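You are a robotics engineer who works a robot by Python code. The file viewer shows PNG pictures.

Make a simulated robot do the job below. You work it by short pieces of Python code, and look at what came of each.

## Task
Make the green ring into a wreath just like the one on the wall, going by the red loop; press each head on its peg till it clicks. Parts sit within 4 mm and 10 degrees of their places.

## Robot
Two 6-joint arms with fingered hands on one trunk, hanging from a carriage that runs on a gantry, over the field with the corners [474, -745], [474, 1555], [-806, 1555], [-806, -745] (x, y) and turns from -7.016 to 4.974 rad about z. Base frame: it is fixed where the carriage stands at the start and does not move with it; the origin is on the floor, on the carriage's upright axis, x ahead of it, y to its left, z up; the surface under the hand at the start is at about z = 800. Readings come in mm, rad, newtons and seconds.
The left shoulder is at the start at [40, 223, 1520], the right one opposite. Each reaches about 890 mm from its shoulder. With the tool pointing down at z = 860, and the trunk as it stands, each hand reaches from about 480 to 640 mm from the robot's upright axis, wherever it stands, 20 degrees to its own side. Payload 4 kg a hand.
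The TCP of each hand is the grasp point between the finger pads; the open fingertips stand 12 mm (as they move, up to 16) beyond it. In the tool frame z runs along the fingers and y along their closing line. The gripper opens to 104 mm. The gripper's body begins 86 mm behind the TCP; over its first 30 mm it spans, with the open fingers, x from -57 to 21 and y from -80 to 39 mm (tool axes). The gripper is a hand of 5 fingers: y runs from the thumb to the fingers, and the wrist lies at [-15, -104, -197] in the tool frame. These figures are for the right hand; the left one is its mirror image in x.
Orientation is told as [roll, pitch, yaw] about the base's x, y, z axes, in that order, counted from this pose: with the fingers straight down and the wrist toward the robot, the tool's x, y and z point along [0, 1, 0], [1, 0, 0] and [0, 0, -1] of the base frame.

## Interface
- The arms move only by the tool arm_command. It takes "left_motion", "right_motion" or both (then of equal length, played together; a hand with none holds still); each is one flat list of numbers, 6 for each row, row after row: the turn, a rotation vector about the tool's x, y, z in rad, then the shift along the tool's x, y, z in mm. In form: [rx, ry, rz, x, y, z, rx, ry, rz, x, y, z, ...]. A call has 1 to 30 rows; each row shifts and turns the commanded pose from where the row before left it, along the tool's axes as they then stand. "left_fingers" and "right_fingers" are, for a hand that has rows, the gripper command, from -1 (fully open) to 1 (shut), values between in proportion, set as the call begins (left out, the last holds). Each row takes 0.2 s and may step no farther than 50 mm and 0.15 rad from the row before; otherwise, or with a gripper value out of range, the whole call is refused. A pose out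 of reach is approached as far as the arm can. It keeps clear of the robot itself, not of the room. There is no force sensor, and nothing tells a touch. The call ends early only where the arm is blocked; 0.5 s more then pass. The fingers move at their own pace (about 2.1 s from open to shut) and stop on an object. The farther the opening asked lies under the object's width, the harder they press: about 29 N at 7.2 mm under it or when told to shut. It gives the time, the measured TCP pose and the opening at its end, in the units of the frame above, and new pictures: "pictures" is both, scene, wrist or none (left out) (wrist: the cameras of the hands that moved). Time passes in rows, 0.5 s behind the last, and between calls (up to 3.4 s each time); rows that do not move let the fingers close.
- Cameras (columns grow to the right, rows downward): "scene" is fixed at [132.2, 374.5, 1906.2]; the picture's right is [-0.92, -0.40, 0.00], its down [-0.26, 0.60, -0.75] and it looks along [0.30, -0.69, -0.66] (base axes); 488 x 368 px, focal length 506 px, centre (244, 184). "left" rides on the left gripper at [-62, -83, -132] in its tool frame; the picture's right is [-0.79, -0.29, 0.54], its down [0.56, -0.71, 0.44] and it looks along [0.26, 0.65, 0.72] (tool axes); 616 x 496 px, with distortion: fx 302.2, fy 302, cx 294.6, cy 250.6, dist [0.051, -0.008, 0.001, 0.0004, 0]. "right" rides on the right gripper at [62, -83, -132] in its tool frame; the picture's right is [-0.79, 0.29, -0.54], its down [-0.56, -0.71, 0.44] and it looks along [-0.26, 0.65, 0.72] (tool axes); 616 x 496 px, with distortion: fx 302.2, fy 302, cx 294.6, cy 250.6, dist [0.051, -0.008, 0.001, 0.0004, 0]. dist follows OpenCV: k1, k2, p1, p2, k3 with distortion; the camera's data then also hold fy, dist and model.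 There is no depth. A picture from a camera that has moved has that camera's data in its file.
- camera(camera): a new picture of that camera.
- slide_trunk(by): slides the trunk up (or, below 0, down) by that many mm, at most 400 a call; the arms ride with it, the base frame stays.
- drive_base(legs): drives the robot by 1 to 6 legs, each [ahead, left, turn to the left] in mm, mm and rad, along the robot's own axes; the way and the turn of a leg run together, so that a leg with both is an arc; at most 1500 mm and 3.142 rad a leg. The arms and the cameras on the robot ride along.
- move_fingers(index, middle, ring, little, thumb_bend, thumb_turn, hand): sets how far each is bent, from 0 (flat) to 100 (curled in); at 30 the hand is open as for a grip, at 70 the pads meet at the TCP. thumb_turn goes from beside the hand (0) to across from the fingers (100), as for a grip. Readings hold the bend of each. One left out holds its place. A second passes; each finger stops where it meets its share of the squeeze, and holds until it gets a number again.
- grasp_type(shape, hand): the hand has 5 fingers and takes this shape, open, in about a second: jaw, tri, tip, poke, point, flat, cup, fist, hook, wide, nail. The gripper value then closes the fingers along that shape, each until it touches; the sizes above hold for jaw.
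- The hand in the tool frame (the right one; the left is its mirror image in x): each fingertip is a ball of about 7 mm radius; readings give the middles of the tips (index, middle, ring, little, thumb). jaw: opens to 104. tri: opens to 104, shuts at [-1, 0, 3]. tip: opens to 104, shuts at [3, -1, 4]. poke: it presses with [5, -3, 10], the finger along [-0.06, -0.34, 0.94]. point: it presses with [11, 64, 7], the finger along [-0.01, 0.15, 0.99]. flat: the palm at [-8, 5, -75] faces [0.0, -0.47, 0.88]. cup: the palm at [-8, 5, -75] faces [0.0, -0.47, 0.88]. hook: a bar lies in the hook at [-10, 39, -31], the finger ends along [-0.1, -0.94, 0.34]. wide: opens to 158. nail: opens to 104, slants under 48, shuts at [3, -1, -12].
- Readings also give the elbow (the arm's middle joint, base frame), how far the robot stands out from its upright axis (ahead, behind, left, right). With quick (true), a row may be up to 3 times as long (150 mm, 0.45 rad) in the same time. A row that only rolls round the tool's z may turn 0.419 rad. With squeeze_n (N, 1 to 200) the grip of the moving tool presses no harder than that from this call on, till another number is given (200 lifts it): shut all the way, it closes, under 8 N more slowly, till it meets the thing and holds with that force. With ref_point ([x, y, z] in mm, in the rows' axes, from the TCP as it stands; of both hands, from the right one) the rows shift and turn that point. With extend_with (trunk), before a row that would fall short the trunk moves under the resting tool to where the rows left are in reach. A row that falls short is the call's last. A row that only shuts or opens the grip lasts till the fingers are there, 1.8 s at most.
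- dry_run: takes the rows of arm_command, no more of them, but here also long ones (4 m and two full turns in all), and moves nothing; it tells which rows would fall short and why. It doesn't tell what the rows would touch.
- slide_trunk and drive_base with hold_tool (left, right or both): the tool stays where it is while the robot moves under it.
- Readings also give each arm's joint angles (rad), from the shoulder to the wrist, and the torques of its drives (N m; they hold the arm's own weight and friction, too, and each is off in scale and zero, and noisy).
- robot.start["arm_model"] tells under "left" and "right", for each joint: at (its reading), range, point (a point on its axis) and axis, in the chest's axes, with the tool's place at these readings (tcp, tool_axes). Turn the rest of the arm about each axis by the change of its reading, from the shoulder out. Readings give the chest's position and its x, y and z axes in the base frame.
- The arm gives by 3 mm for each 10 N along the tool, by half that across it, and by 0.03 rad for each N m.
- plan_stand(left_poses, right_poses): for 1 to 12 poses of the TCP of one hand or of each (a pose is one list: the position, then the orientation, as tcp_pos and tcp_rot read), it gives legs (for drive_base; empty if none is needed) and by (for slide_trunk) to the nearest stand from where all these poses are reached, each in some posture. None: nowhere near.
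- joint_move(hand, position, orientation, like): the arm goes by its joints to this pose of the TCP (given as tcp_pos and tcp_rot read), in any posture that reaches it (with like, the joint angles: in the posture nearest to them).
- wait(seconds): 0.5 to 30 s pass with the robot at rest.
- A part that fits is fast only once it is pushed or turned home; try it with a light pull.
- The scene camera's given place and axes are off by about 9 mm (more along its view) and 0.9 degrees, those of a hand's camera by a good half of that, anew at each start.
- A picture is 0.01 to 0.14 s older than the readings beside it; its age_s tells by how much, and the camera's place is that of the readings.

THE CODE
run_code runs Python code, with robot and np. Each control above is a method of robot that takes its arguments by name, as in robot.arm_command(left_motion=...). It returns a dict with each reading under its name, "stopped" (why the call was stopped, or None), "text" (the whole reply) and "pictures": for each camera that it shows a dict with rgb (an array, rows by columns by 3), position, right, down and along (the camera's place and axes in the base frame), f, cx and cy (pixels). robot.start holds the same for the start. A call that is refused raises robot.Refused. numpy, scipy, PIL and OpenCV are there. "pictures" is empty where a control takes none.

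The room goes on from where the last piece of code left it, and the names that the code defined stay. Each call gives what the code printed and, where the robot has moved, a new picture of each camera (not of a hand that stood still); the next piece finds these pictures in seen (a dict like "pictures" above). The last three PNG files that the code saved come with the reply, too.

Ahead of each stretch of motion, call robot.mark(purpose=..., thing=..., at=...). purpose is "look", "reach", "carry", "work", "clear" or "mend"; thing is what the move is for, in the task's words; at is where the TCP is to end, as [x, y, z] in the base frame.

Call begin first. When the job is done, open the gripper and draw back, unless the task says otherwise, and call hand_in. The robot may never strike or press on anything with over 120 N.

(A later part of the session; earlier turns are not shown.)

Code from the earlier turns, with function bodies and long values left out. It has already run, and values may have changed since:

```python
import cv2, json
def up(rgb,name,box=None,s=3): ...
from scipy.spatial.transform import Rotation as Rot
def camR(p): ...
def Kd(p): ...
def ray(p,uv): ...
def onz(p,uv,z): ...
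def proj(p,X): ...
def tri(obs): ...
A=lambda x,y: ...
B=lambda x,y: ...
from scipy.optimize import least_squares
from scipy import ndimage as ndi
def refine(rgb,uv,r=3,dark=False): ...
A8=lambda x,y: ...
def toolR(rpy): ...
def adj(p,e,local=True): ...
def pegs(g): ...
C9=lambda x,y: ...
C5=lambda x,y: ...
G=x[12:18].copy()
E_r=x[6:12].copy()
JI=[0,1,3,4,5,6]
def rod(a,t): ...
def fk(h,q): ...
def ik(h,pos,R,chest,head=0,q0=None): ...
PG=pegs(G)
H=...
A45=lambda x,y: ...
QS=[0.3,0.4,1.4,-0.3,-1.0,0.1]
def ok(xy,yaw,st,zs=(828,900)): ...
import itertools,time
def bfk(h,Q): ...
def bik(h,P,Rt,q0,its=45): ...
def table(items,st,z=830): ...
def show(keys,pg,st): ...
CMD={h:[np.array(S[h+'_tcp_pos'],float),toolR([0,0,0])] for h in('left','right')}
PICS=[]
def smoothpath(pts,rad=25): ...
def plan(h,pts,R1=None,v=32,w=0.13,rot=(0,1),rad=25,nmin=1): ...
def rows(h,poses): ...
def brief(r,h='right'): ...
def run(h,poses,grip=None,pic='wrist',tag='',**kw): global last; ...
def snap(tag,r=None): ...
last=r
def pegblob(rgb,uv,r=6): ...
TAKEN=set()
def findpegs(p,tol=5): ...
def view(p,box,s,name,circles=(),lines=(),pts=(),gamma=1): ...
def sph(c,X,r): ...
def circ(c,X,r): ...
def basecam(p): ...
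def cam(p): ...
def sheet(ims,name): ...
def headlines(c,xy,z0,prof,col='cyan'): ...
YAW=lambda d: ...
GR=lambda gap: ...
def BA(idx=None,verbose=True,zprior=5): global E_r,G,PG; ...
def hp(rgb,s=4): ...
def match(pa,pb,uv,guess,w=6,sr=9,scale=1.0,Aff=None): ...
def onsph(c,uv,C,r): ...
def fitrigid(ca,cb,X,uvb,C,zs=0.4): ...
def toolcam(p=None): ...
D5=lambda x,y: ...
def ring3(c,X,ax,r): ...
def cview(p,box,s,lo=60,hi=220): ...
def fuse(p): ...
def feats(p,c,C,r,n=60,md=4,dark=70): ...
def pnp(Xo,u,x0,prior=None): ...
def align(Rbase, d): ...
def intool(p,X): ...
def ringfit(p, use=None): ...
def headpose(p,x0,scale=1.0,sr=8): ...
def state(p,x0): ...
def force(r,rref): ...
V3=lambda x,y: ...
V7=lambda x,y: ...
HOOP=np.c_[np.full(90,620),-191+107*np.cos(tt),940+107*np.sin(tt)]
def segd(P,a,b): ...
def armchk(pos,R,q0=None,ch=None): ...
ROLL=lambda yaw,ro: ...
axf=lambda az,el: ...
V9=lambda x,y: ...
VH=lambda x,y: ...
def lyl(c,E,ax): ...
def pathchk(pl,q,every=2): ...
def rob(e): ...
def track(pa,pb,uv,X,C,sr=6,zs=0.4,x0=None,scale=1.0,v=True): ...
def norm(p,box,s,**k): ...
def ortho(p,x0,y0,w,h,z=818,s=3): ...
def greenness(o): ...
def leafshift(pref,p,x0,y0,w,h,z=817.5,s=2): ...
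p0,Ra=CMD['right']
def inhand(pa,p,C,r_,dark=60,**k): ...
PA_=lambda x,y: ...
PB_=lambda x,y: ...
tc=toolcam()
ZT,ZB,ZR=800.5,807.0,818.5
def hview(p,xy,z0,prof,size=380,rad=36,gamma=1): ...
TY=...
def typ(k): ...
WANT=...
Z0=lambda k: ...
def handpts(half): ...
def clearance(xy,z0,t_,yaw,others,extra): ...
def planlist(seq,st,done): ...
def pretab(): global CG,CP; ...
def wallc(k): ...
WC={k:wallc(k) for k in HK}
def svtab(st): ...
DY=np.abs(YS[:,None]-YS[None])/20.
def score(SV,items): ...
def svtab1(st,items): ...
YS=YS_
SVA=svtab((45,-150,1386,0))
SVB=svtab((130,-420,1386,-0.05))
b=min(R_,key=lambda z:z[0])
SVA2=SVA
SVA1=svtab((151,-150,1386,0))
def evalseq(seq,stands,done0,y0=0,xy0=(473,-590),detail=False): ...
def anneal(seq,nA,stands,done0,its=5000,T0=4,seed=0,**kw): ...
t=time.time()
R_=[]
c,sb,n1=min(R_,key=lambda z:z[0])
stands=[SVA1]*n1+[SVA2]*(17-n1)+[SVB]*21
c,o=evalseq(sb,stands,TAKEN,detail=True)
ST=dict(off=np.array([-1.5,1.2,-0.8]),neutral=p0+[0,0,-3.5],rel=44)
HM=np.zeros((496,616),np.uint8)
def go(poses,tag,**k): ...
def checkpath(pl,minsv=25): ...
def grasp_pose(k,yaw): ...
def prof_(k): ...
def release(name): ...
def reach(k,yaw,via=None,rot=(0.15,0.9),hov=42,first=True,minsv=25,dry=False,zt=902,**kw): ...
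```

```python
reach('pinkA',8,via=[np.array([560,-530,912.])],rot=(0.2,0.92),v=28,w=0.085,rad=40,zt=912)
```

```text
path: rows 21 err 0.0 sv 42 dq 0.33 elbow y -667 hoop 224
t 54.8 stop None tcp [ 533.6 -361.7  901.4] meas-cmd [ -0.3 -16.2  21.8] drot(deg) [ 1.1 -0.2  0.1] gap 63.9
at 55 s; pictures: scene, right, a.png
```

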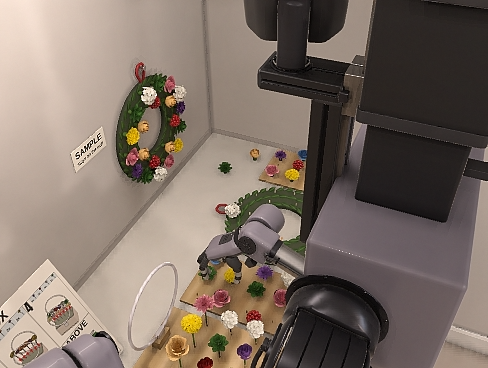

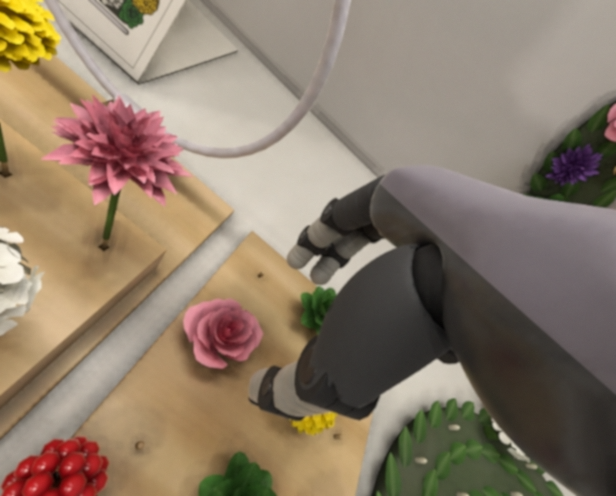

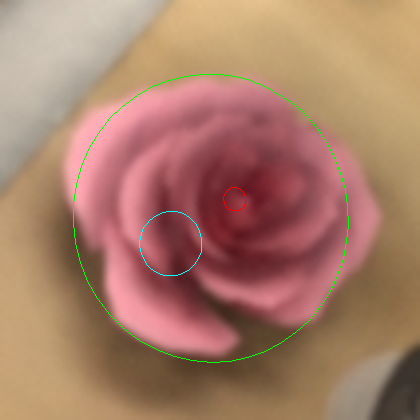

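```python
print('\n'.join(l for l in last['text'].split('\n') if not l.startswith('left')))
ST['off']=np.array([-1.5,1.2,-0.8])
print(robot.dry_run(right_motion=[0.]*6)['text'])
```

```text
time: 54.8
right_tcp_pos: [533.6, -361.7, 901.4]
right_tcp_rot: [0.019, -0.007, 0.141]
right_finger_gap: 63.9
right_shape: tri
right_bend: [46.0, 46.0, 95.0, 96.0, 45.0, 99.0]
right_fingertips: [[8.8, 38.1, 3.8], [-10.0, 38.1, 4.2], [-25.5, -6.5, -54.8], [-42.1, -9.5, -61.9], [-0.4, -39.1, 3.4]]
right_joint angles: [-0.267, -0.195, 0.0, 2.122, -0.023, -1.216, -0.248]
right_joint torques: [2.82, -1.51, 0.85, 8.43, -0.43, 0.49, -0.03]
right_elbow: [130.8, -304.8, 1055.4]
right hand out of reach, approached as far as the arm can: row 19 (row 19: the arm would meet the robot's body; short by 11.0 mm and 0.017 rad)
right joints allow a turn about the tool's z of: [0.0, -1.745]
trunk travel left (down, up): [-558.0, 242.0]
robot x, y, heading: [150.5, -146.6, 0.0]
stands out: [517.0, 94.0, 444.0, 288.0]
chest position: [150.3, -149.7, 1386.2]
chest axes: [[1.0, -0.0014, -0.0001], [0.0014, 1.0, -0.0001], [0.0001, 0.0001, 1.0]]
every row is in reach
right fingertips at the last pose, as now bent (base frame): [[570.0, -347.0, 896.0], [573.0, -366.0, 896.0], [531.0, -389.0, 955.0], [531.0, -405.0, 961.0], [495.0, -366.0, 897.0]]
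at 55 s; pictures: scene
```

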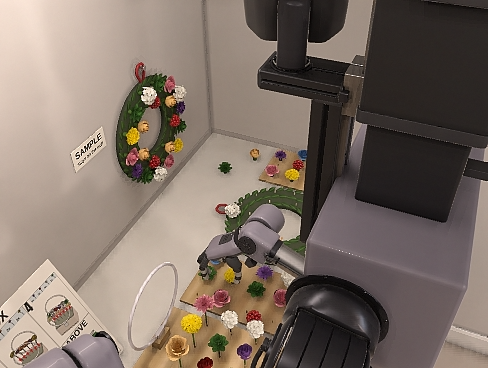

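```python
import re
def resync():
    r=last;p=PICS[-1];CMD['right']=[p['T']-ST['off'],p['R'].copy()]
resync()
def dry(poses):
    t_=robot.dry_run(right_motion=rows('right',poses))['text'];return t_.split('\n')[0]
chest=np.array([151,-150,1386.]);data=[]
for x_ in(430,530,600,660):
    for yaw in(-40,0,40):
        for y_ in(-420,-390,-360,-330,-300,-270):
            P_=np.array([x_,y_,860.]);q,e,pts,sv=ik('right',P_,YAW(yaw),chest,0,QS)
            if e>1:continue
            t_=dry([(P_,YAW(yaw))]);ok_=t_.startswith('every');data.append((x_,yaw,y_,ok_,*(pts[2]-chest),q[0],q[1]))
            if not ok_:break
data=np.array(data,float);o=data[np.argsort(data[:,4])]
for row in o:
    if row[5]>-185:print('OK ' if row[3] else 'bad',row[:3],'elbow',row[4:7],'q %.2f %.2f'%(row[7],row[8]))
```

```text
bad [ 430.    0. -390.] elbow [-127.9 -168.4 -296.9] q -0.60 -0.16
bad [ 430.  -40. -420.] elbow [-108.3 -123.5 -295.7] q -0.56 -0.29
OK  [ 430.   40. -330.] elbow [-100.7 -183.9 -313.1] q -0.51 -0.11
bad [ 430.   40. -300.] elbow [ -93.3 -131.4 -305.2] q -0.50 -0.27
OK  [ 530.    0. -390.] elbow [ -32.4 -179.9 -335. ] q -0.30 -0.13
bad [ 530.    0. -360.] elbow [ -29.1 -139.2 -327.9] q -0.30 -0.25
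bad [ 530.  -40. -420.] elbow [ -15.6 -143.8 -331.6] q -0.26 -0.23
bad [ 530.   40. -300.] elbow [   0.1 -151.7 -335.7] q -0.21 -0.21
bad [ 600.    0. -360.] elbow [  37.3 -153.9 -338.5] q -0.10 -0.20
bad [ 600.  -40. -420.] elbow [  51.7 -157.4 -339. ] q -0.05 -0.19
OK  [ 600.   40. -300.] elbow [  67.1 -165.  -339.5] q -0.01 -0.17
bad [ 600.   40. -270.] elbow [  67.9 -133.2 -332.4] q -0.01 -0.26
bad [ 660.    0. -330.] elbow [  94.7 -137.8 -330.3] q 0.07 -0.25
OK  [ 660.    0. -360.] elbow [  94.8 -165.  -336.1] q 0.07 -0.17
bad [ 660.  -40. -420.] elbow [ 109.8 -167.6 -333.8] q 0.12 -0.16
bad [ 660.   40. -270.] elbow [ 124.9 -147.8 -326.3] q 0.16 -0.22
OK  [ 660.   40. -300.] elbow [ 125.  -174.7 -331.3] q 0.16 -0.14
at 55 s; pictures: scene
```

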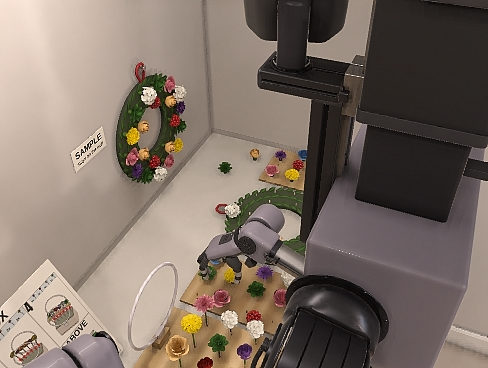

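```python
def table(items,st,z=830):
    Rz=Rot.from_euler('z',st[3]).as_matrix()
    P=np.array([Rz.T@(np.r_[xy,z]-np.array(st[:3])) for xy in items for y in YS]);Rt=np.array([Rz.T@toolR([0,0,np.radians(y)]) for y in YS]*len(items))
    Q,e,pts,sv,mg=bik('right',P,Rt,np.array(QS));el=pts[:,2]@Rz.T+np.array(st[:3])
    return np.where((e<1)&(mg>0.05)&(el[:,1]>-960)&(Q[:,1]>-0.13),sv,0).reshape(len(items),-1),Q.reshape(len(items),-1,6)
SVA1=svtab((151,-150,1386,0));SVA2=svtab((50,-90,1386,0));SVB=svtab((130,-380,1386,-0.05));SVB['white2']=np.maximum(SVB['white2'],60)
print('pinkA',dict(zip(YS[20:36].tolist(),SVA1['pinkA'][20:36].astype(int).tolist())))
t=time.time();R_=[]
for sd_,n1 in enumerate((4,6,10)):
    stands=[SVA1]*n1+[SVA2]*(17-n1)+[SVB]*21
    bb=anneal(sb,8,stands,TAKEN,11000,T0=4,seed=sd_,xy0=(533,-361),y0=8);R_.append((bb[0],bb[1],n1));print(n1,bb[0],time.time()-t)
c,sb2,n1=min(R_,key=lambda z:z[0]);stands=[SVA1]*n1+[SVA2]*(17-n1)+[SVB]*21;c,o=evalseq(sb2,stands,TAKEN,detail=True,xy0=(533,-361),y0=8);print(c,n1)
for a_,b_ in zip(o[::2],o[1::2]):print(a_,b_)
```

```text
pinkA {-10: 0, -5: 0, 0: 0, 5: 0, 10: 0, 15: 0, 20: 0, 25: 0, 30: 78, 35: 77, 40: 77, 45: 76, 50: 76, 55: 76, 60: 76, 65: 77}
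4 115.39401920202174 14.874995231628418
6 116.34218231955742 29.344579458236694
10 121.92786476741188 44.315072536468506
115.39401920202174 4
('pinkA', 30, 28, 78) (11, 20, 11, 64)
('green2', 35, 11, 64) (13, 35, 14, 75)
('green1', 45, 11, 85) (9, 75, 28, 53)
('purple1', 75, 24, 80) (10, 75, 10, 66)
('yellow1', 50, 30, 93) (12, 50, 24, 55)
('red1', 50, 26, 75) (18, 50, 11, 50)
('white1', -50, 10, 85) (8, -65, 19, 53)
('orA', -65, 30, 83) (20, -45, 7, 91)
('pinkB', -45, 30, 84) (7, -45, 13, 76)
('red2', -35, 11, 79) (14, -30, 11, 87)
('greenL', -25, 30, 43) (1, 10, 10, 94)
('orC', -35, 30, 50) (15, -35, 30, 91)
('white2', -35, 8, 60) (3, -45, 10, 94)
('green3', -70, 17, 73) (5, -70, 30, 85)
('red3', -70, 29, 56) (16, -70, 11, 93)
('pink3', -75, 19, 97) (2, -75, 11, 100)
('purple2', -90, 19, 63) (4, -110, 9, 105)
('yellow2', -110, 30, 98) (6, -110, 13, 90)
('orD', -110, 30, 40) (17, -55, 4, 82)
at 55 s; pictures: none, as the robot has not moved
```

```python
_cp=checkpath
def checkpath(pl,minsv=25):
    _cp(pl,minsv);t_=dry(pl)
    if not t_.startswith('every'):print(t_);raise AssertionError
def descend(k,yaw=None,gap=None,above=26):
    yaw=ST['yaw'] if yaw is None else yaw;ST.update(k=k,yaw=yaw);g,R=grasp_pose(k,yaw);gap=2*TY[typ(k)][0]+12 if gap is None else gap
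    pl=plan('right',[g+[0,0,above]-ST['off'],g-ST['off']],R,v=15,rot=(0,0.55),rad=12);checkpath(pl)
    p=go(pl,'at '+k,grip=GR(gap));ST['at']=p;ST['off']=0.5*ST['off']+0.5*(p['T']-CMD['right'][0])
    print('head in tool',intool(p,np.r_[H[k],Z0(k)+TY[typ(k)][1]]));return p
p=descend('pinkA',32,64,above=34)
sheet([hview(ST['hov'],H['pinkA'],ZB,prof_('pinkA'),420,38),hview(p,H['pinkA'],ZB,prof_('pinkA'),420,38)],'a.png')
```

```text
path: rows 9 err 0.0 sv 84 dq 0.10 elbow y -348 hoop 215
t 56.9 stop None tcp [ 531.8 -343.7  835. ] meas-cmd [-1.5  1.2 -2.6] drot(deg) [-0.   0.  -0.3] gap 65.4
head in tool [-0.9 -2.3  3.6]
at 57 s; pictures: scene, right, a.png
```

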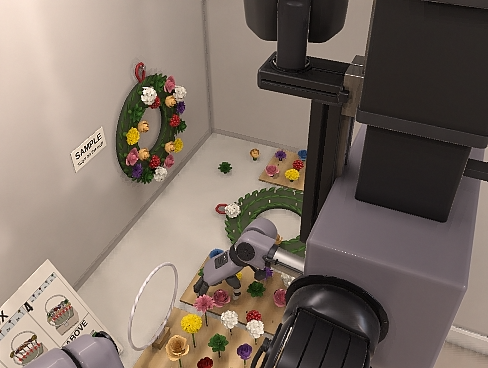

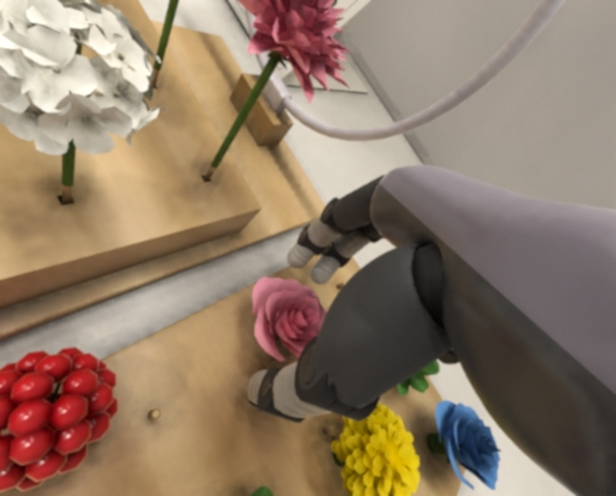

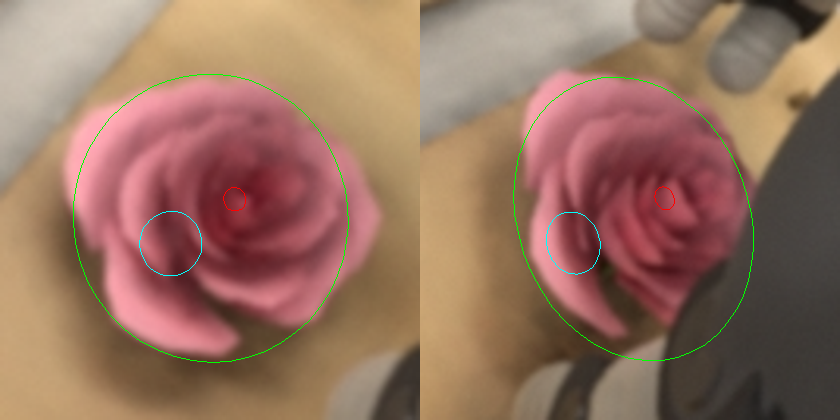

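```python
def onell(c,uv,C,a,b):
    d=ray(c,uv)/[a,a,b];o=(c['position']-C)/[a,a,b];A_=(d*d).sum(1);B_=d@o;disc=B_*B_-A_*(o@o-1)
    return c['position']+ray(c,uv)*((-B_-np.sqrt(np.clip(disc,0,None)))/A_)[:,None],disc>0
def headmask(p,t_):
    a=p['rgb'].astype(float);mx=a.max(2);mn=a.min(2);r_,g_,b_=a.transpose(2,0,1);sat=(mx-mn)/(mx+1)
    return {'white':mx>75,'green':(g_>r_*1.12)&(g_>b_*1.3),'pink':(r_>g_*1.3)&(b_>0.9*g_),'red':(r_>g_*1.6),'purple':(b_>g_*1.25),'yellow':(sat>0.62)&(g_>0.65*r_),'orange':(sat>0.4)&(r_>g_)}[t_]
def headfeats(p,C,t_):
    a,zc,b=TY[t_];g=hp(p['rgb']);yy,xx=np.mgrid[250:385,230:360];U=np.c_[xx.ravel(),yy.ravel()].astype(float);_,ins=onell(tc,U,C,a*0.97,b*1.1)
    m=np.zeros(g.shape,np.uint8);m[250:385,230:360]=ins.reshape(xx.shape)
    hm=cv2.morphologyEx(headmask(p,t_).astype(np.uint8),cv2.MORPH_CLOSE,np.ones((7,7)));m&=cv2.erode(hm,np.ones((7,7)))
    th=np.zeros(g.shape,np.uint8);cv2.fillPoly(th,[np.array([(352,255),(322,290),(308,325),(292,340),(250,345),(250,420),(400,420),(400,255)],np.int32)],1);m[th>0]=0
    u=cv2.goodFeaturesToTrack(g,50,0.01,4,mask=m,blockSize=5).reshape(-1,2);return u,onell(tc,u,C,a,b)[0]
def tipcentre(r):
    f=np.array(r['right_fingertips'])[[0,1,4]];A_=2*(f[1:,:2]-f[0,:2]);c_=np.linalg.solve(A_,(f[1:,:2]**2).sum(1)-(f[0,:2]**2).sum());return np.r_[c_,np.linalg.norm(f[0,:2]-c_)-7,f[:,2].mean()]
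def pose_in_hand(p,zs=0.5):
    t_=typ(ST['k']);zc=TY[t_][1];x=track(ST['at'],p,ST['u'],ST['X'],ST['C'],zs=zs,x0=ST.get('x'));ST['x']=x
    d=Rot.from_rotvec(x[3:]).apply(ST['d0']);ST['d']=d;ST['foot']=ST['C']+x[:3]+zc*d;print('centre',ST['C']+x[:3],'foot',ST['foot'],'tips: centre, r, z',tipcentre(p['r']),'gap',p['r']['right_finger_gap'])
def grab(sq=7,shift=(0,0,0)):
    k=ST['k'];t_=typ(k);pa=ST['at'];ST['C']=intool(pa,np.r_[H[k],Z0(k)+TY[t_][1]]);ST['d0']=pa['R'].T@[0,0,-1.];ST['u'],ST['X']=headfeats(pa,ST['C'],t_);ST['x']=None
    p0,R=CMD['right'];p=go([(p0+R@np.array(shift,float),R)]*4,'close '+k,grip=1,squeeze_n=sq);ST['closed']=p;pose_in_hand(p);return p
BX=(235,245,355,385)
p=grab();sheet([view(ST['at'],BX,3.5,None,pts=[(q,'cyan') for q in ST['u']]),view(p,BX,3.5,None)],'a.png')
```

```text
t 59.0 stop None tcp [ 531.7 -343.7  835.1] meas-cmd [-1.6  1.2 -2.5] drot(deg) [-0.   0.  -0.3] gap 41.8
track n 41 of 42 cost 25 shift [-1.4  1.4 -0.5] rot [-0.1 -1.7  1.3] sd [0.8 0.8 0.4]
centre [-2.3 -0.9  3.1] foot [-3.  -0.8 28.1] tips: centre, r, z [-4.4 -2.7 22.8  3.6] gap 41.8
at 59 s; pictures: scene, right, a.png
```

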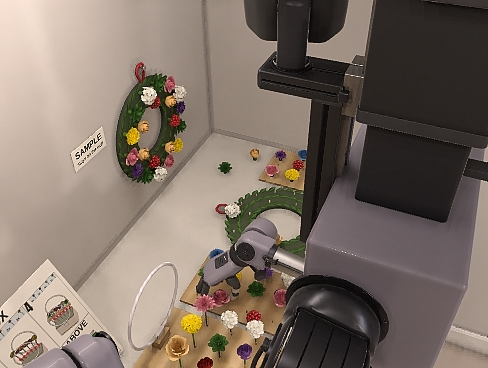

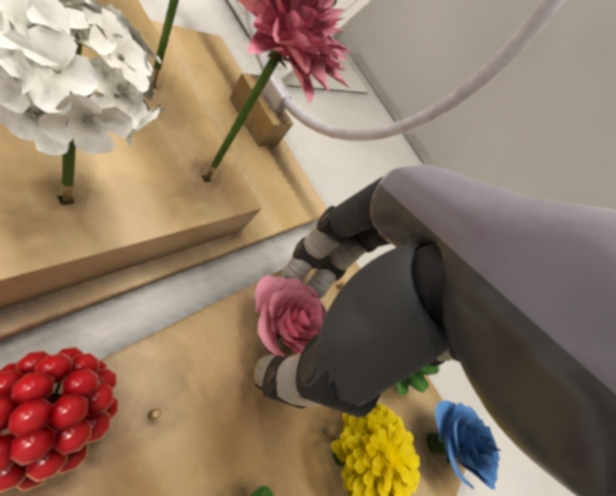

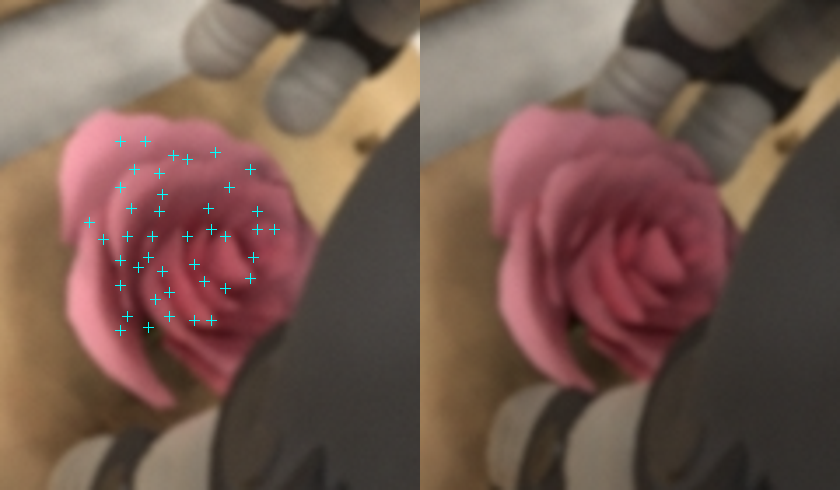

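```python
RG=np.array([0.8,0.5,0,0,0,-0.003])   # running shift of the ring
def ringnow():return pegs(G+RG)
def locate(p,pg,v=True):
    global RG
    c=adj(p,E_r);P=ringnow();uv=proj(c,P);dd_=(P-c['position'])@c['along'];o={}
    for i in range(21):
        if i in TAKEN or dd_[i]<50 or not(0<uv[i,0]<616 and 0<uv[i,1]<496):continue
        if i!=pg and HM[int(uv[i,1]),int(uv[i,0])]:continue
        b=pegblob(p['rgb'],uv[i],int(np.clip(302*6.5/dd_[i]+1,6,13)))
        if b is not None and np.linalg.norm(b-uv[i])<9:o[i]=b
    p['pegs_']=o
    if not o:print('no pegs seen');return P[pg]
    U=np.array(list(o.values()));w=np.array([0.35 if i==pg else 0.6 for i in o])[:,None]
    f=least_squares(lambda x:np.r_[rob(((proj(c,pegs(G+RG+[x[0],x[1],x[2],0,0,x[3]])[list(o)])-U)/w).ravel()),x[:2]/3,x[2]/0.6,x[3]/0.01],np.zeros(4));x=f.x
    X=pegs(G+RG+[x[0],x[1],x[2],0,0,x[3]])[pg]
    if v:print('pegs seen',list(o),'shift at peg',X-P[pg],'turn %.2f cost %.1f'%(np.degrees(x[3]),f.cost))
    RG=RG+0.7*np.array([x[0],x[1],0,0,0,x[3]]);return X
def carry(pg,yaw,via=None,rot=(0.15,0.88),zt=903,lift=True,minsv=25,**kw):
    R=align(YAW(yaw),ST['d']);p0,Ra=CMD['right'];P=ringnow()[pg];hv=P+[0,0,23]-R@ST['foot']-ST['off']
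    dv=np.r_[(via[-1] if via else p0)[:2]-hv[:2],0];dv*=min(1,16/np.linalg.norm(dv))
    pl=plan('right',([[p0[0],p0[1],zt]] if lift else [])+(via or [])+[np.r_[(hv+dv)[:2],zt],hv],R,rot=rot,**kw);checkpath(pl,minsv)
    robot.mark(purpose='carry',thing=typ(ST['k'])+' head',at=[float(a) for a in hv+ST['off']-[0,0,28]]);ST['pg']=pg
    p=go(pl,'hov p%d'%pg);ST['hp']=p;ST['off']=0.4*ST['off']+0.6*(p['T']-CMD['right'][0]);pose_in_hand(p,1.5)
    X=locate(p,pg);ST['pk']=intool(p,X);print('to go',p['R']@(ST['pk']-ST['foot']),'tilt %.1f'%np.degrees(np.arccos(-(p['R']@ST['d'])[2])))
    sheet([view(ST['closed'],BX,3,None),view(p,(215,245,355,385),3,None,pts=[(proj(tc,ST['pk'])[0],'red')])],'a.png')
carry(11,20)
```

```text
path: rows 11 err 0.0 sv 68 dq 0.15 elbow y -609 hoop 216
t 61.6 stop None tcp [ 495.  -539.1  873. ] meas-cmd [-1.8  1.4 -3.5] drot(deg) [-0.   0.2 -0.1] gap 42.1
track n 34 of 42 cost 29 shift [-0.7  0.1 -1.9] rot [ 1.2 -0.   1.8] sd [1.  0.9 0.6]
centre [-1.6 -2.2  1.7] foot [-1.5 -2.7 26.7] tips: centre, r, z [-4.4 -2.7 22.8  3.6] gap 42.1
pegs seen [10, 14] shift at peg [-2.4  2.  -0.1] turn 0.83 cost 1.4
to go [ -0.1   1.1 -22.4] tilt 2.3
at 62 s; pictures: scene, right, a.png
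```

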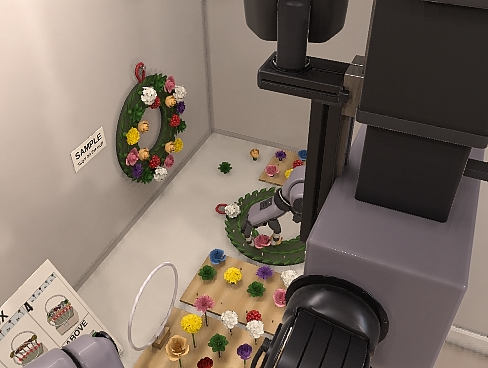

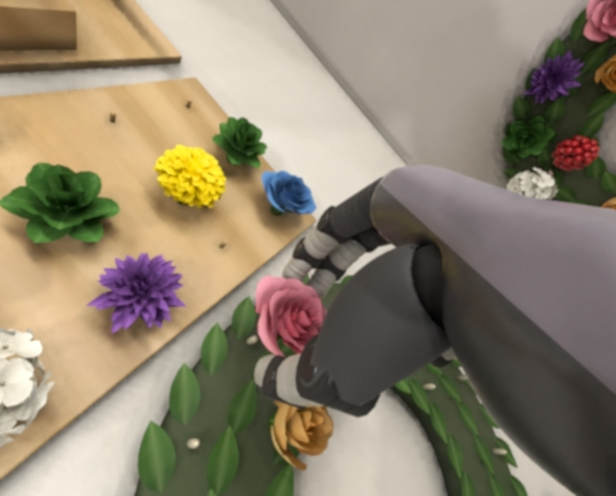

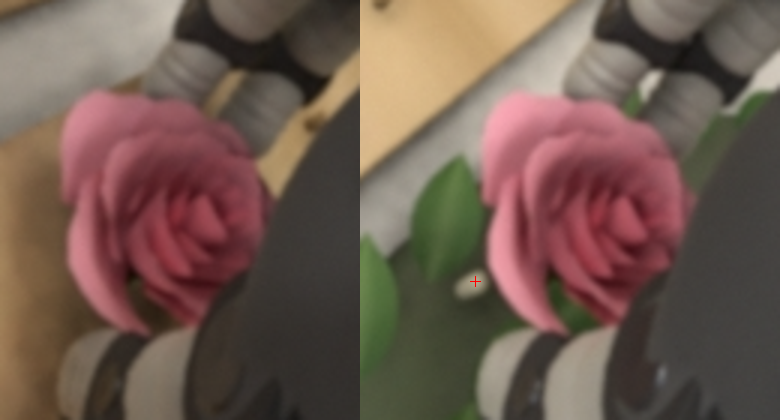

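```python
def pegblob(rgb,uv,r=6):
    r=r+3;x0,y0=int(round(uv[0])),int(round(uv[1]))
    if x0<r or y0<r or x0>=616-r or y0>=496-r:return None
    w=cv2.GaussianBlur(rgb[y0-r:y0+r+1,x0-r:x0+r+1].astype(np.float32),(0,0),0.6);R_,G_,B_=w.transpose(2,0,1)
    s=np.minimum(R_,G_)-0.6*G_+0.3*np.minimum(B_,G_)-0.8*np.clip(R_-1.2*G_,0,None);yy,xx=np.mgrid[y0-r:y0+r+1,x0-r:x0+r+1];dd_=np.hypot(xx-uv[0],yy-uv[1])
    ringpx=G_>R_*1.03
    if ringpx.mean()<0.3:return None
    bg=np.median(s[ringpx]);near=dd_<(r-3)*0.6;i=np.argmax(np.where(near,s,-1e9));pk=s.ravel()[i]
    if pk-bg<14:return None
    m=np.clip((s-bg-0.25*(pk-bg))/(0.3*(pk-bg)),0,1);lab,n=ndi.label(m>0.15);cm=lab==lab.ravel()[i]
    if cm[0].any() or cm[-1].any() or cm[:,0].any() or cm[:,-1].any():return None
    m=m*cm;return np.array([(m*xx).sum(),(m*yy).sum()])/m.sum()
def aim(p=None,zs=0.3):
    p=ST['hp'] if p is None else p;pose_in_hand(p,zs);X=locate(p,ST['pg']);ST['pk']=intool(p,X);print('to go',p['R']@(ST['pk']-ST['foot']))
def ringrise(pa,pb):
    # how far the hand rose relative to the ring near the held head, in mm
    ca=adj(pa,E_r);g=hp(pa['rgb']);a=pa['rgb'].astype(float);m=((a[...,1]>a[...,0]*1.05)&(HM==0)).astype(np.uint8);m=cv2.erode(cv2.morphologyEx(m,cv2.MORPH_CLOSE,np.ones((5,5))),np.ones((13,13)))
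    m[245:385,245:345]=0;u=cv2.goodFeaturesToTrack(g,120,0.02,8,mask=m,blockSize=7)
    if u is None:return None
    u=u.reshape(-1,2);X=onz(ca,u,ZR+2);c0=ringnow()[ST['pg']];k=(np.linalg.norm(X[:,:2]-G[:2],axis=1)<172)&(np.linalg.norm(X-c0,axis=1)<125)
    u,X=u[k],X[k]
    if len(u)<3:return None
    mm=match(pa,pb,u,u,w=7,sr=10);k=mm[:,2]>0.85;J=proj(ca,X-[0,0,1])-u;return np.median(((mm[:,:2]-u)*J).sum(1)[k]/(J*J).sum(1)[k]),int(k.sum())
def seat(depth=6,pull=5):
    p=ST['hp'];p0,R=CMD['right'];dl=p['R']@(ST['pk']-ST['foot']);dz=dl[2]-(G[2]-ZR);nm=typ(ST['k'])
    ST['neutral']=p0+[dl[0],dl[1],dz];robot.mark(purpose='work',thing=nm+' head, press on its peg',at=[float(a) for a in ST['neutral']+ST['off']-[0,0,depth]])
    zz=[-3,-9,-15,dz+8,dz+4,dz,dz-depth*0.6,dz-depth]
    pp=go([(p0+[dl[0]*a,dl[1]*a,z],R) for a,z in zip([0.6]+[1]*7,zz)],'press');ST['pp']=pp;x0=ST['x'].copy();F=force(pp['r'],p['r']);pose_in_hand(pp,3)
    print('press force',F,'went down',pp['T'][2]-p['T'][2],'seat at',dz,'slip',ST['x'][:3]-x0[:3])
    if F[2]<2 or np.abs(ST['x'][3:]-x0[3:]).max()>0.16:print('CHECK');sheet([view(p,BX,3,None),view(pp,BX,3,None)],'a.png');return False
    return pulltest(pull)
def pulltest(pull=5):
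    R=CMD['right'][1];pp=ST['pp'];robot.mark(purpose='work',thing=typ(ST['k'])+' head, light pull',at=[float(a) for a in ST['neutral']+ST['off']+[0,0,pull]])
    pu=go([(ST['neutral']+[0,0,z],R) for z in(0,pull)],'pull');rr=ringrise(pp,pu);x0=ST['x'].copy();pose_in_hand(pu,3)
    print('pull force',force(pu['r'],ST['hp']['r']),'hand rose %.1f'%(pu['T'][2]-pp['T'][2]),'rise against the ring',rr,'head in grip',ST['x'][:3]-x0[:3])
    sheet([view(q,(175,235,355,425),2.4,None) for q in(pp,pu)],'a.png');ST['rel']=pu['r']['right_finger_gap']+9;TAKEN.add(ST['pg']);H.pop(ST['k'],None);return True
ST['x']=None;pose_in_hand(ST['closed'],0.4);aim();seat()
```

```text
track n 41 of 42 cost 25 shift [-1.5  1.5 -0.4] rot [-0.2 -1.8  1.3] sd [0.8 0.8 0.4]
centre [-2.4 -0.8  3.3] foot [-3.1 -0.7 28.3] tips: centre, r, z [-4.4 -2.7 22.8  3.6] gap 41.8
track n 34 of 42 cost 30 shift [-1.3  1.3 -0.5] rot [-0.3 -0.2  1.1] sd [1.  0.9 0.6]
centre [-2.2 -1.   3.2] foot [-2.3 -0.8 28.2] tips: centre, r, z [-4.4 -2.7 22.8  3.6] gap 42.1
pegs seen [2, 10, 11, 14] shift at peg [-0.9  0.6 -0.2] turn 0.30 cost 2.0
to go [ -2.3   1.1 -21.1]
t 63.5 stop None tcp [ 494.1 -537.5  842.4] meas-cmd [-0.4  1.9 -1.5] drot(deg) [-0.1  0.1 -0.1] gap 42.0
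track n 33 of 42 cost 23 shift [-0.5  0.3 -1.7] rot [-0.2 -0.   0.3] sd [1.1 0.9 0.6]
centre [-1.4 -2.1  1.9] foot [-1.4 -1.9 26.9] tips: centre, r, z [-4.3 -2.7 22.7  3.2] gap 42.0
press force [-0.4 -0.5  2.6] went down -30.668124238714427 seat at -26.596422625674656 slip [ 0.9 -1.  -1.3]
t 64.3 stop None tcp [ 493.1 -539.7  853.6] meas-cmd [-1.4 -0.3 -1.3] drot(deg) [-0.2  0.2 -0.1] gap 42.0
track n 32 of 42 cost 17 shift [-0.5  0.2 -1.9] rot [-0.2  0.5  0.4] sd [1.  0.9 0.5]
centre [-1.4 -2.2  1.8] foot [-1.2 -2.  26.8] tips: centre, r, z [-4.3 -2.7 22.7  3.2] gap 42.0
pull force [-0.9 -0.5  0.9] hand rose 11.3 rise against the ring (np.float64(9.94254820764521), 3) head in grip [-0.  -0.1 -0.1]
at 64 s; pictures: scene, right, a.png
```

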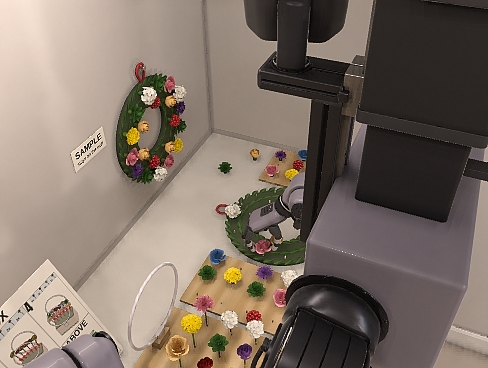

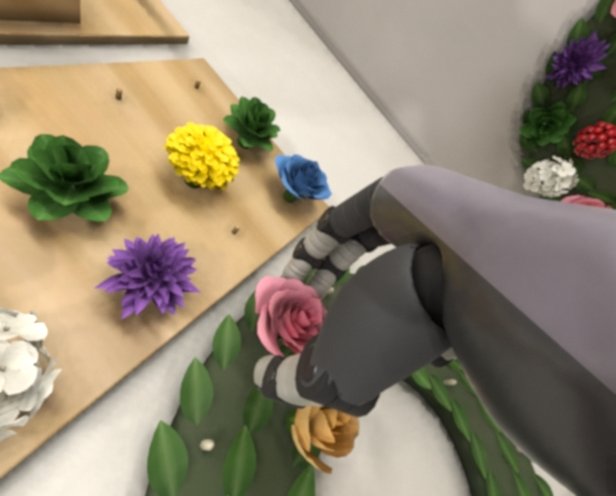

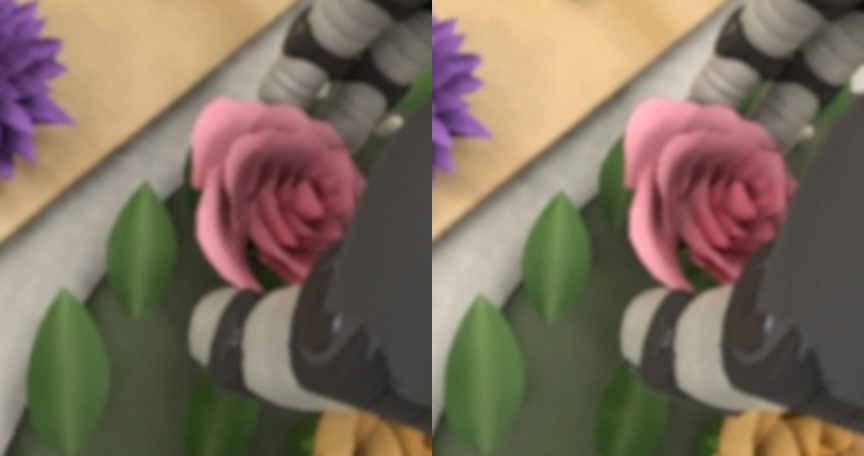

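```python
TAKEN.discard(11);H['pinkA']=(530.6,-345.6)
robot.mark(purpose='work',thing='pink head, lift clear and press again',at=[493,-539,840])
p0,R=CMD['right'];p=go([(p0+[0,0,6],R),(p0+[0,0,11],R)],'relift');ST['hp']=p;ST['x']=None;pose_in_hand(ST['closed'],0.4);aim();print(p['T'],p['T']-CMD['right'][0])
for q in PICS[-4:]:
    c=adj(q,E_r);b=pegblob(q['rgb'],proj(c,ringnow()[10])[0],11);print(q['tag'],q['T'],q['T']-q['cmd'][0],None if b is None else onz(c,b,G[2])[0])
view(p,(215,245,355,385),5,'a.png',pts=[(proj(tc,ST['pk'])[0],'red')],lines=[(ring3(tc,ST['foot']-s*ST['d'],ST['d'],6),'cyan') for s in(0,12)],gamma=0.7)
```

```text
t 65.1 stop None tcp [ 493.1 -537.7  864.3] meas-cmd [-1.4  1.7 -1.6] drot(deg) [-0.2  0.2 -0.1] gap 42.0
track n 41 of 42 cost 25 shift [-1.5  1.5 -0.4] rot [-0.2 -1.8  1.3] sd [0.8 0.8 0.4]
centre [-2.4 -0.8  3.3] foot [-3.1 -0.7 28.3] tips: centre, r, z [-4.4 -2.7 22.8  3.6] gap 41.8
track n 33 of 42 cost 21 shift [-1.3  1.2 -0.5] rot [-1.5 -0.3  0.7] sd [0.9 0.9 0.5]
centre [-2.2 -1.1  3.2] foot [-2.3 -0.4 28.1] tips: centre, r, z [-4.3 -2.7 22.7  3.2] gap 42.0
pegs seen [10, 14] shift at peg [-1.9  1.3  0.2] turn 0.63 cost 1.6
to go [ -2.5   0.7 -11.8]
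[ 493.7 -537.7  864.2] [-0.8  1.7 -1.7]
hov p11 [ 495.5 -539.   873. ] [-1.3  1.5 -3.5] [ 431.1 -554.6  824. ]
press [ 493.5 -537.9  842.4] [-1.   1.5 -1.5] [ 429.1 -554.7  824. ]
pull [ 493.  -539.5  853.7] [-1.5 -0.1 -1.2] [ 428.9 -556.   824. ]
relift [ 493.7 -537.7  864.2] [-0.8  1.7 -1.7] [ 429.5 -554.1  824. ]
at 65 s; pictures: scene, right, a.png
```

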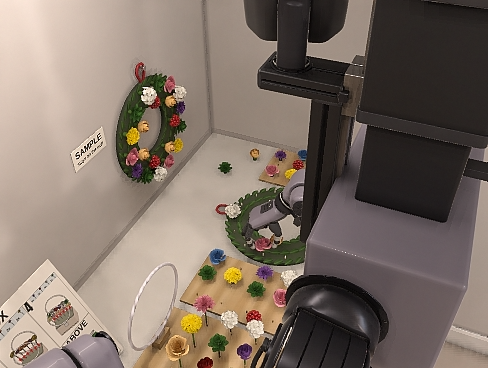

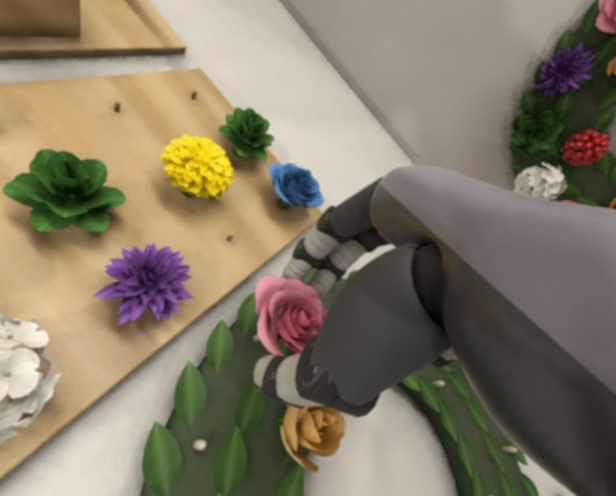

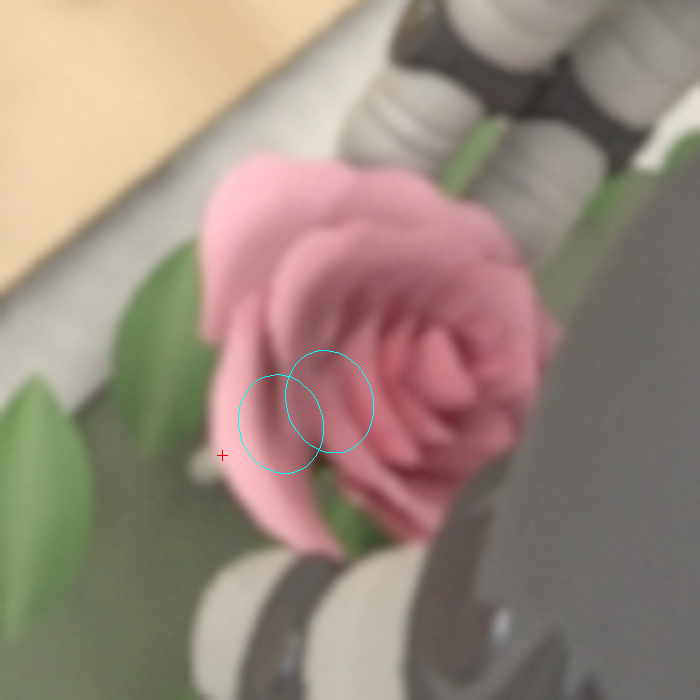

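```python
ZR=816.5
def ringrise(pa,pb):
    ca=adj(pa,E_r);g=hp(pa['rgb']);a=pa['rgb'].astype(float);m=((a[...,1]>a[...,0]*1.03)&(HM==0)).astype(np.uint8);m=cv2.erode(cv2.morphologyEx(m,cv2.MORPH_CLOSE,np.ones((5,5))),np.ones((7,7)))
    m[255:375,245:345]=0;u=cv2.goodFeaturesToTrack(g,200,0.01,7,mask=m,blockSize=7)
    if u is None:return None
    u=u.reshape(-1,2);X=onz(ca,u,ZR+2);c0=ringnow()[ST['pg']];k=(np.linalg.norm(X[:,:2]-G[:2],axis=1)<168)&(np.linalg.norm(X-c0,axis=1)<110)
    u,X=u[k],X[k]
    if len(u)<3:return None
    mm=match(pa,pb,u,u,w=7,sr=13);k=mm[:,2]>0.8;J=proj(ca,X-[0,0,1])-u;return round(float(np.median(((mm[:,:2]-u)*J).sum(1)[k]/(J*J).sum(1)[k])),1),int(k.sum())
def pulltest(pull=5):
    R=CMD['right'][1];pp=ST['pp'];robot.mark(purpose='work',thing=typ(ST['k'])+' head, light pull',at=[float(a) for a in ST['neutral']+ST['off']+[0,0,pull]])
    pu=go([(ST['neutral']+[0,0,z],R) for z in(0,pull)],'pull');rr=ringrise(pp,pu);x0=ST['x'].copy();pose_in_hand(pu,3)
    print('pull force',force(pu['r'],ST['hp']['r']),'hand rose %.1f'%(pu['T'][2]-pp['T'][2]),'rise against the ring',rr,'head in grip',ST['x'][:3]-x0[:3])
    sheet([view(q,(175,235,355,425),2.4,None) for q in(pp,pu)],'a.png');ST['rel']=pu['r']['right_finger_gap']+9
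def done():TAKEN.add(ST['pg']);ST['was']=H.pop(ST['k'],None);release(typ(ST['k']))
p0,R=CMD['right'];ST['neutral']=np.r_[p0[:2]+[-0.8,0.2],843.9];robot.mark(purpose='work',thing='pink head, press on its peg',at=[493,-538,838])
pp=go([(np.r_[ST['neutral'][:2],z],R) for z in(861,854,848,844,840.5,838.2)],'press');ST['pp']=pp;pose_in_hand(pp,3);print(force(pp['r'],p['r']),pp['T']-CMD['right'][0])
pulltest(5)
```

```text
t 66.6 stop None tcp [ 493.2 -538.   839.9] meas-cmd [-0.5  1.2  1.7] drot(deg) [-0.3  0.  -0.2] gap 41.9
track n 33 of 42 cost 23 shift [-0.5  0.3 -2.1] rot [-0.9 -0.8 -0.1] sd [1.  0.9 0.5]
centre [-1.4 -2.1  1.5] foot [-1.7 -1.6 26.5] tips: centre, r, z [-1.1 -3.2 22.1  3.3] gap 41.9
[-0.7  2.4  9.9] [-0.   1.5  1.9]
t 67.2 stop None tcp [ 492.2 -538.3  846.7] meas-cmd [-1.5  0.9 -2.2] drot(deg) [-0.2  0.2 -0.3] gap 40.8
track n 32 of 42 cost 21 shift [-0.8  0.5 -0.2] rot [-0.6 -0.  -0.2] sd [1.  1.  0.5]
centre [-1.7 -1.8  3.5] foot [-1.7 -1.5 28.5] tips: centre, r, z [-3.3 -2.9 22.5  3.4] gap 40.8
pull force [-0.1  0.3 -1.4] hand rose 6.9 rise against the ring (-0.1, 10) head in grip [-0.4  0.2  1.9]
at 67 s; pictures: scene, right, a.png
```

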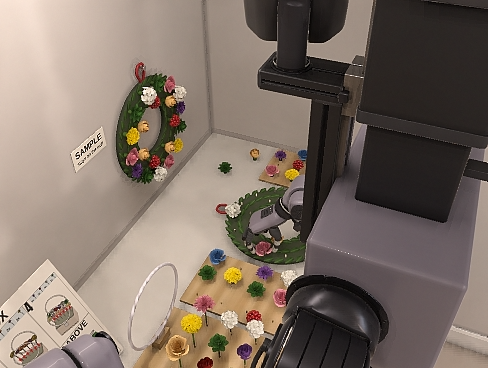

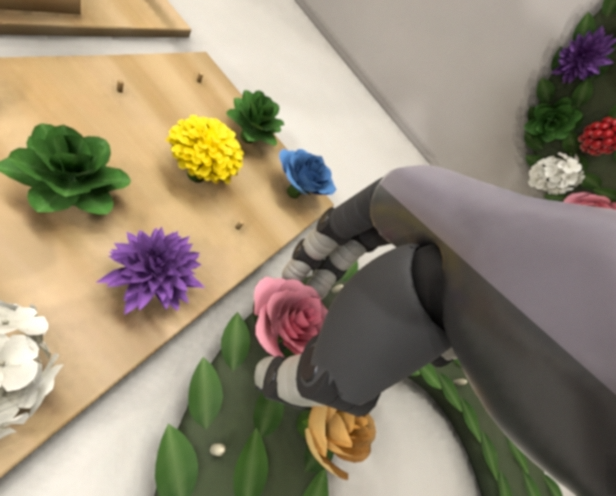

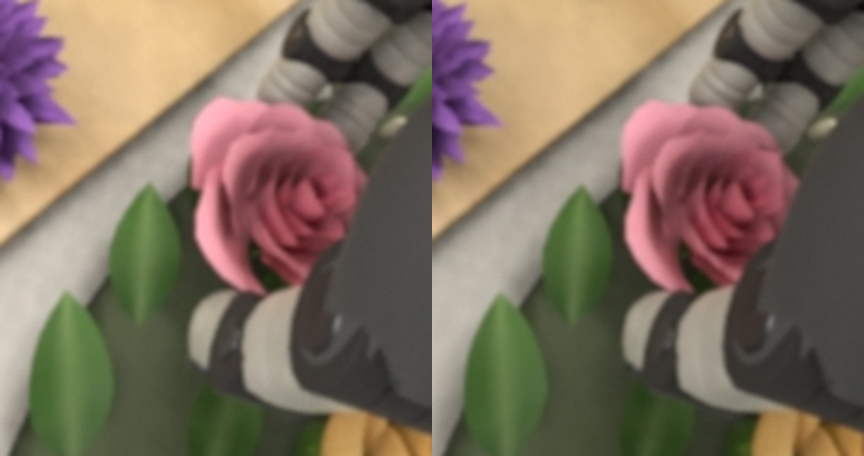

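```python
ST['neutral'][2]-=0.3;ST['off']=np.array([-1.2,1.3,-1.7])
def seat(depth=6.3,pull=5):
    p=ST['hp'];p0,R=CMD['right'];dl=p['R']@(ST['pk']-ST['foot']);dz=dl[2]-(G[2]-ZR)-1.5;nm=typ(ST['k'])
    ST['neutral']=p0+[dl[0],dl[1],dz];robot.mark(purpose='work',thing=nm+' head, press on its peg',at=[float(a) for a in ST['neutral']+ST['off']-[0,0,depth]])
    zz=[-3,-9,-16,dz+9,dz+4,dz,dz-depth*0.6,dz-depth]
    pp=go([(p0+[dl[0]*a,dl[1]*a,z],R) for a,z in zip([0.6]+[1]*7,zz)],'press');ST['pp']=pp;x0=ST['x'].copy();F=force(pp['r'],p['r']);pose_in_hand(pp,3)
    print('press force',F,'went down %.1f seat at %.1f'%(pp['T'][2]-p['T'][2],dz),'slip',ST['x'][:3]-x0[:3])
    if F[2]<4.5 or np.abs(ST['x'][3:]-x0[3:]).max()>0.16 or ST['x'][2]-x0[2]<-5:print('CHECK');sheet([view(p,BX,3,None),view(pp,BX,3,None)],'a.png');return False
    return pulltest(pull)
def pulltest(pull=5):
    R=CMD['right'][1];pp=ST['pp'];robot.mark(purpose='work',thing=typ(ST['k'])+' head, light pull',at=[float(a) for a in ST['neutral']+ST['off']+[0,0,pull]])
    pu=go([(ST['neutral']+[0,0,z],R) for z in(0,pull)],'pull');rr=ringrise(pp,pu);x0=ST['x'].copy();pose_in_hand(pu,3);up_=pu['T'][2]-pp['T'][2];Fz=force(pu['r'],ST['hp']['r'])
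    print('pull force',Fz,'hand rose %.1f'%up_,'rise against the ring',rr,'head in grip',ST['x'][:3]-x0[:3])
    sheet([view(q,(175,235,355,425),1.8,None) for q in(pp,pu)],'b.png');ST['rel']=pu['r']['right_finger_gap']+9
    ok_=rr is not None and rr[0]<2.2 and up_>4.5 and up_-rr[0]>3.5;print('HOLDS' if ok_ else 'NOT SURE');return ok_
done();reach('green1',45)
```

```text
t 67.9 stop None tcp [ 494.  -537.9  844. ] meas-cmd [0.3 1.3 0.4] drot(deg) [-0.1  0.1 -0.3] gap 40.8
path: rows 11 err 0.0 sv 68 dq 0.14 elbow y -619 hoop 239
t 71.3 stop None tcp [ 601.5 -407.8  876. ] meas-cmd [-1.9  1.7 -2.5] drot(deg) [-0.1  0.3  0. ] gap 49.6
at 71 s; pictures: scene, right, a.png
```

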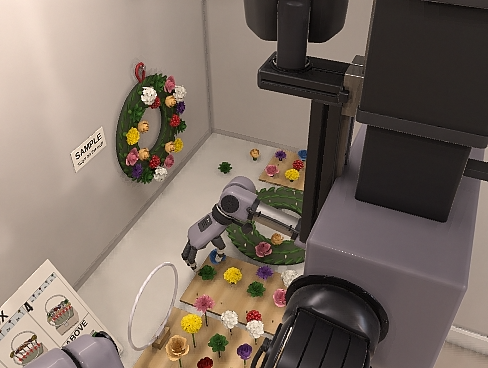

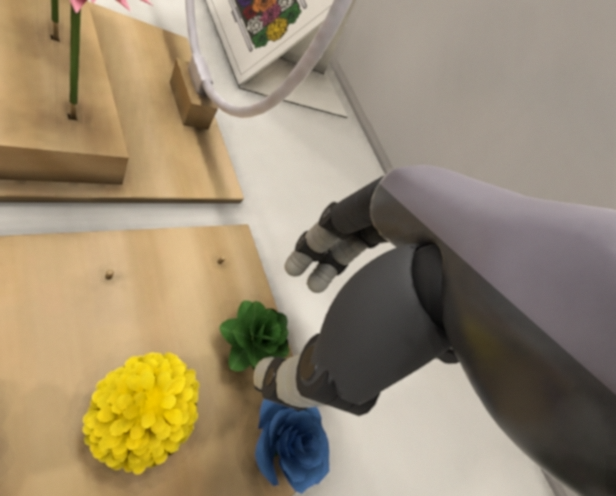

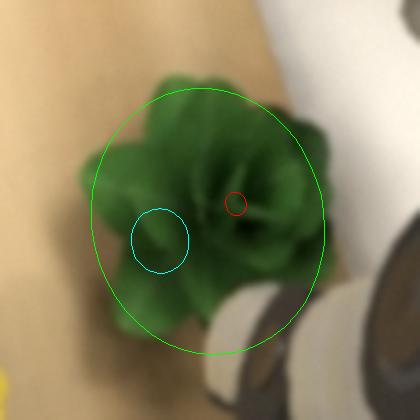

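```python
def nudge(k,dx,dy):H[k]=tuple(np.array(H[k])+(YAW(ST['yaw'])@[dx,dy,0])[:2])
def pick(k,gap=None,sq=7):
    descend(k,gap=gap);p=grab(sq);tcn=tipcentre(p['r']);tilt=np.degrees(np.linalg.norm(ST['x'][3:5]))
    ok_=tilt<8 and abs(tcn[2]-TY[typ(k)][0])<4.5 and abs(ST['x'][2])<2
    sheet([hview(ST['at'],H[k],Z0(k),prof_(k),360,36),view(ST['at'],BX,2.6,None),view(p,BX,2.6,None)],'b.png');print('GRIP OK' if ok_ else 'GRIP?');return ok_
def carry(pg,yaw,via=None,rot=(0.15,0.88),zt=903,lift=True,minsv=25,**kw):
    R=align(YAW(yaw),ST['d']);p0,Ra=CMD['right'];P=ringnow()[pg];hv=P+[0,0,24]-R@ST['foot']-ST['off'];assert WANT[pg]==typ(ST['k']) and pg not in TAKEN
    dv=np.r_[(via[-1] if via else p0)[:2]-hv[:2],0];dv*=min(1,16/np.linalg.norm(dv))
    pl=plan('right',([[p0[0],p0[1],zt]] if lift else [])+(via or [])+[np.r_[(hv+dv)[:2],zt],hv],R,rot=rot,**kw);checkpath(pl,minsv)
    robot.mark(purpose='carry',thing=typ(ST['k'])+' head',at=[float(a) for a in hv+ST['off']-[0,0,32]]);ST['pg']=pg
    p=go(pl,'hov p%d'%pg);ST['hp']=p;ST['off']=0.5*ST['off']+0.5*(p['T']-CMD['right'][0]);aim()
    print('tilt %.1f'%np.degrees(np.arccos(-(p['R']@ST['d'])[2])))
    sheet([view(ST['closed'],BX,3,None),view(p,(215,245,355,385),3,None,pts=[(proj(tc,ST['pk'])[0],'red')],gamma=0.8)],'a.png')
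nudge('green1',0,0.8)
if pick('green1'):carry(13,42)
```

```text
path: rows 4 err 0.0 sv 93 dq 0.05 elbow y -446 hoop 225
t 72.6 stop None tcp [ 603.1 -409.   835.5] meas-cmd [-1.   0.3 -1.5] drot(deg) [-0.1  0.3  0. ] gap 57.2
head in tool [-0.3 -1.7  5. ]
t 74.3 stop None tcp [ 603.1 -409.   835.6] meas-cmd [-1.   0.3 -1.4] drot(deg) [-0.1  0.3  0. ] gap 41.9
track n 29 of 29 cost 10 shift [ 0.1  0.1 -0.2] rot [0.2 0.1 0.7] sd [0.8 1.1 0.4]
centre [-0.2 -1.5  4.8] foot [-0.2 -1.5 27.8] tips: centre, r, z [ 1.7 -1.  23.   3.3] gap 41.9
GRIP OK
path: rows 11 err 0.0 sv 81 dq 0.10 elbow y -594 hoop 226
t 76.8 stop None tcp [ 605.  -588.7  875.7] meas-cmd [-1.4  2.  -2.1] drot(deg) [ 0.2  0.3 -0. ] gap 42.1
track n 28 of 29 cost 9 shift [ 0.1  0.2 -0.2] rot [ 0.2 -0.5  0.7] sd [0.8 1.1 0.4]
centre [-0.2 -1.5  4.8] foot [-0.5 -1.4 27.8] tips: centre, r, z [ 1.7 -1.  23.   3.3] gap 42.1
pegs seen [12, 13, 20] shift at peg [-1.6 -2.3 -0. ] turn -0.16 cost 2.0
to go [ -1.1  -1.9 -23.3]
tilt 0.3
at 77 s; pictures: scene, right, b.png, a.png
```

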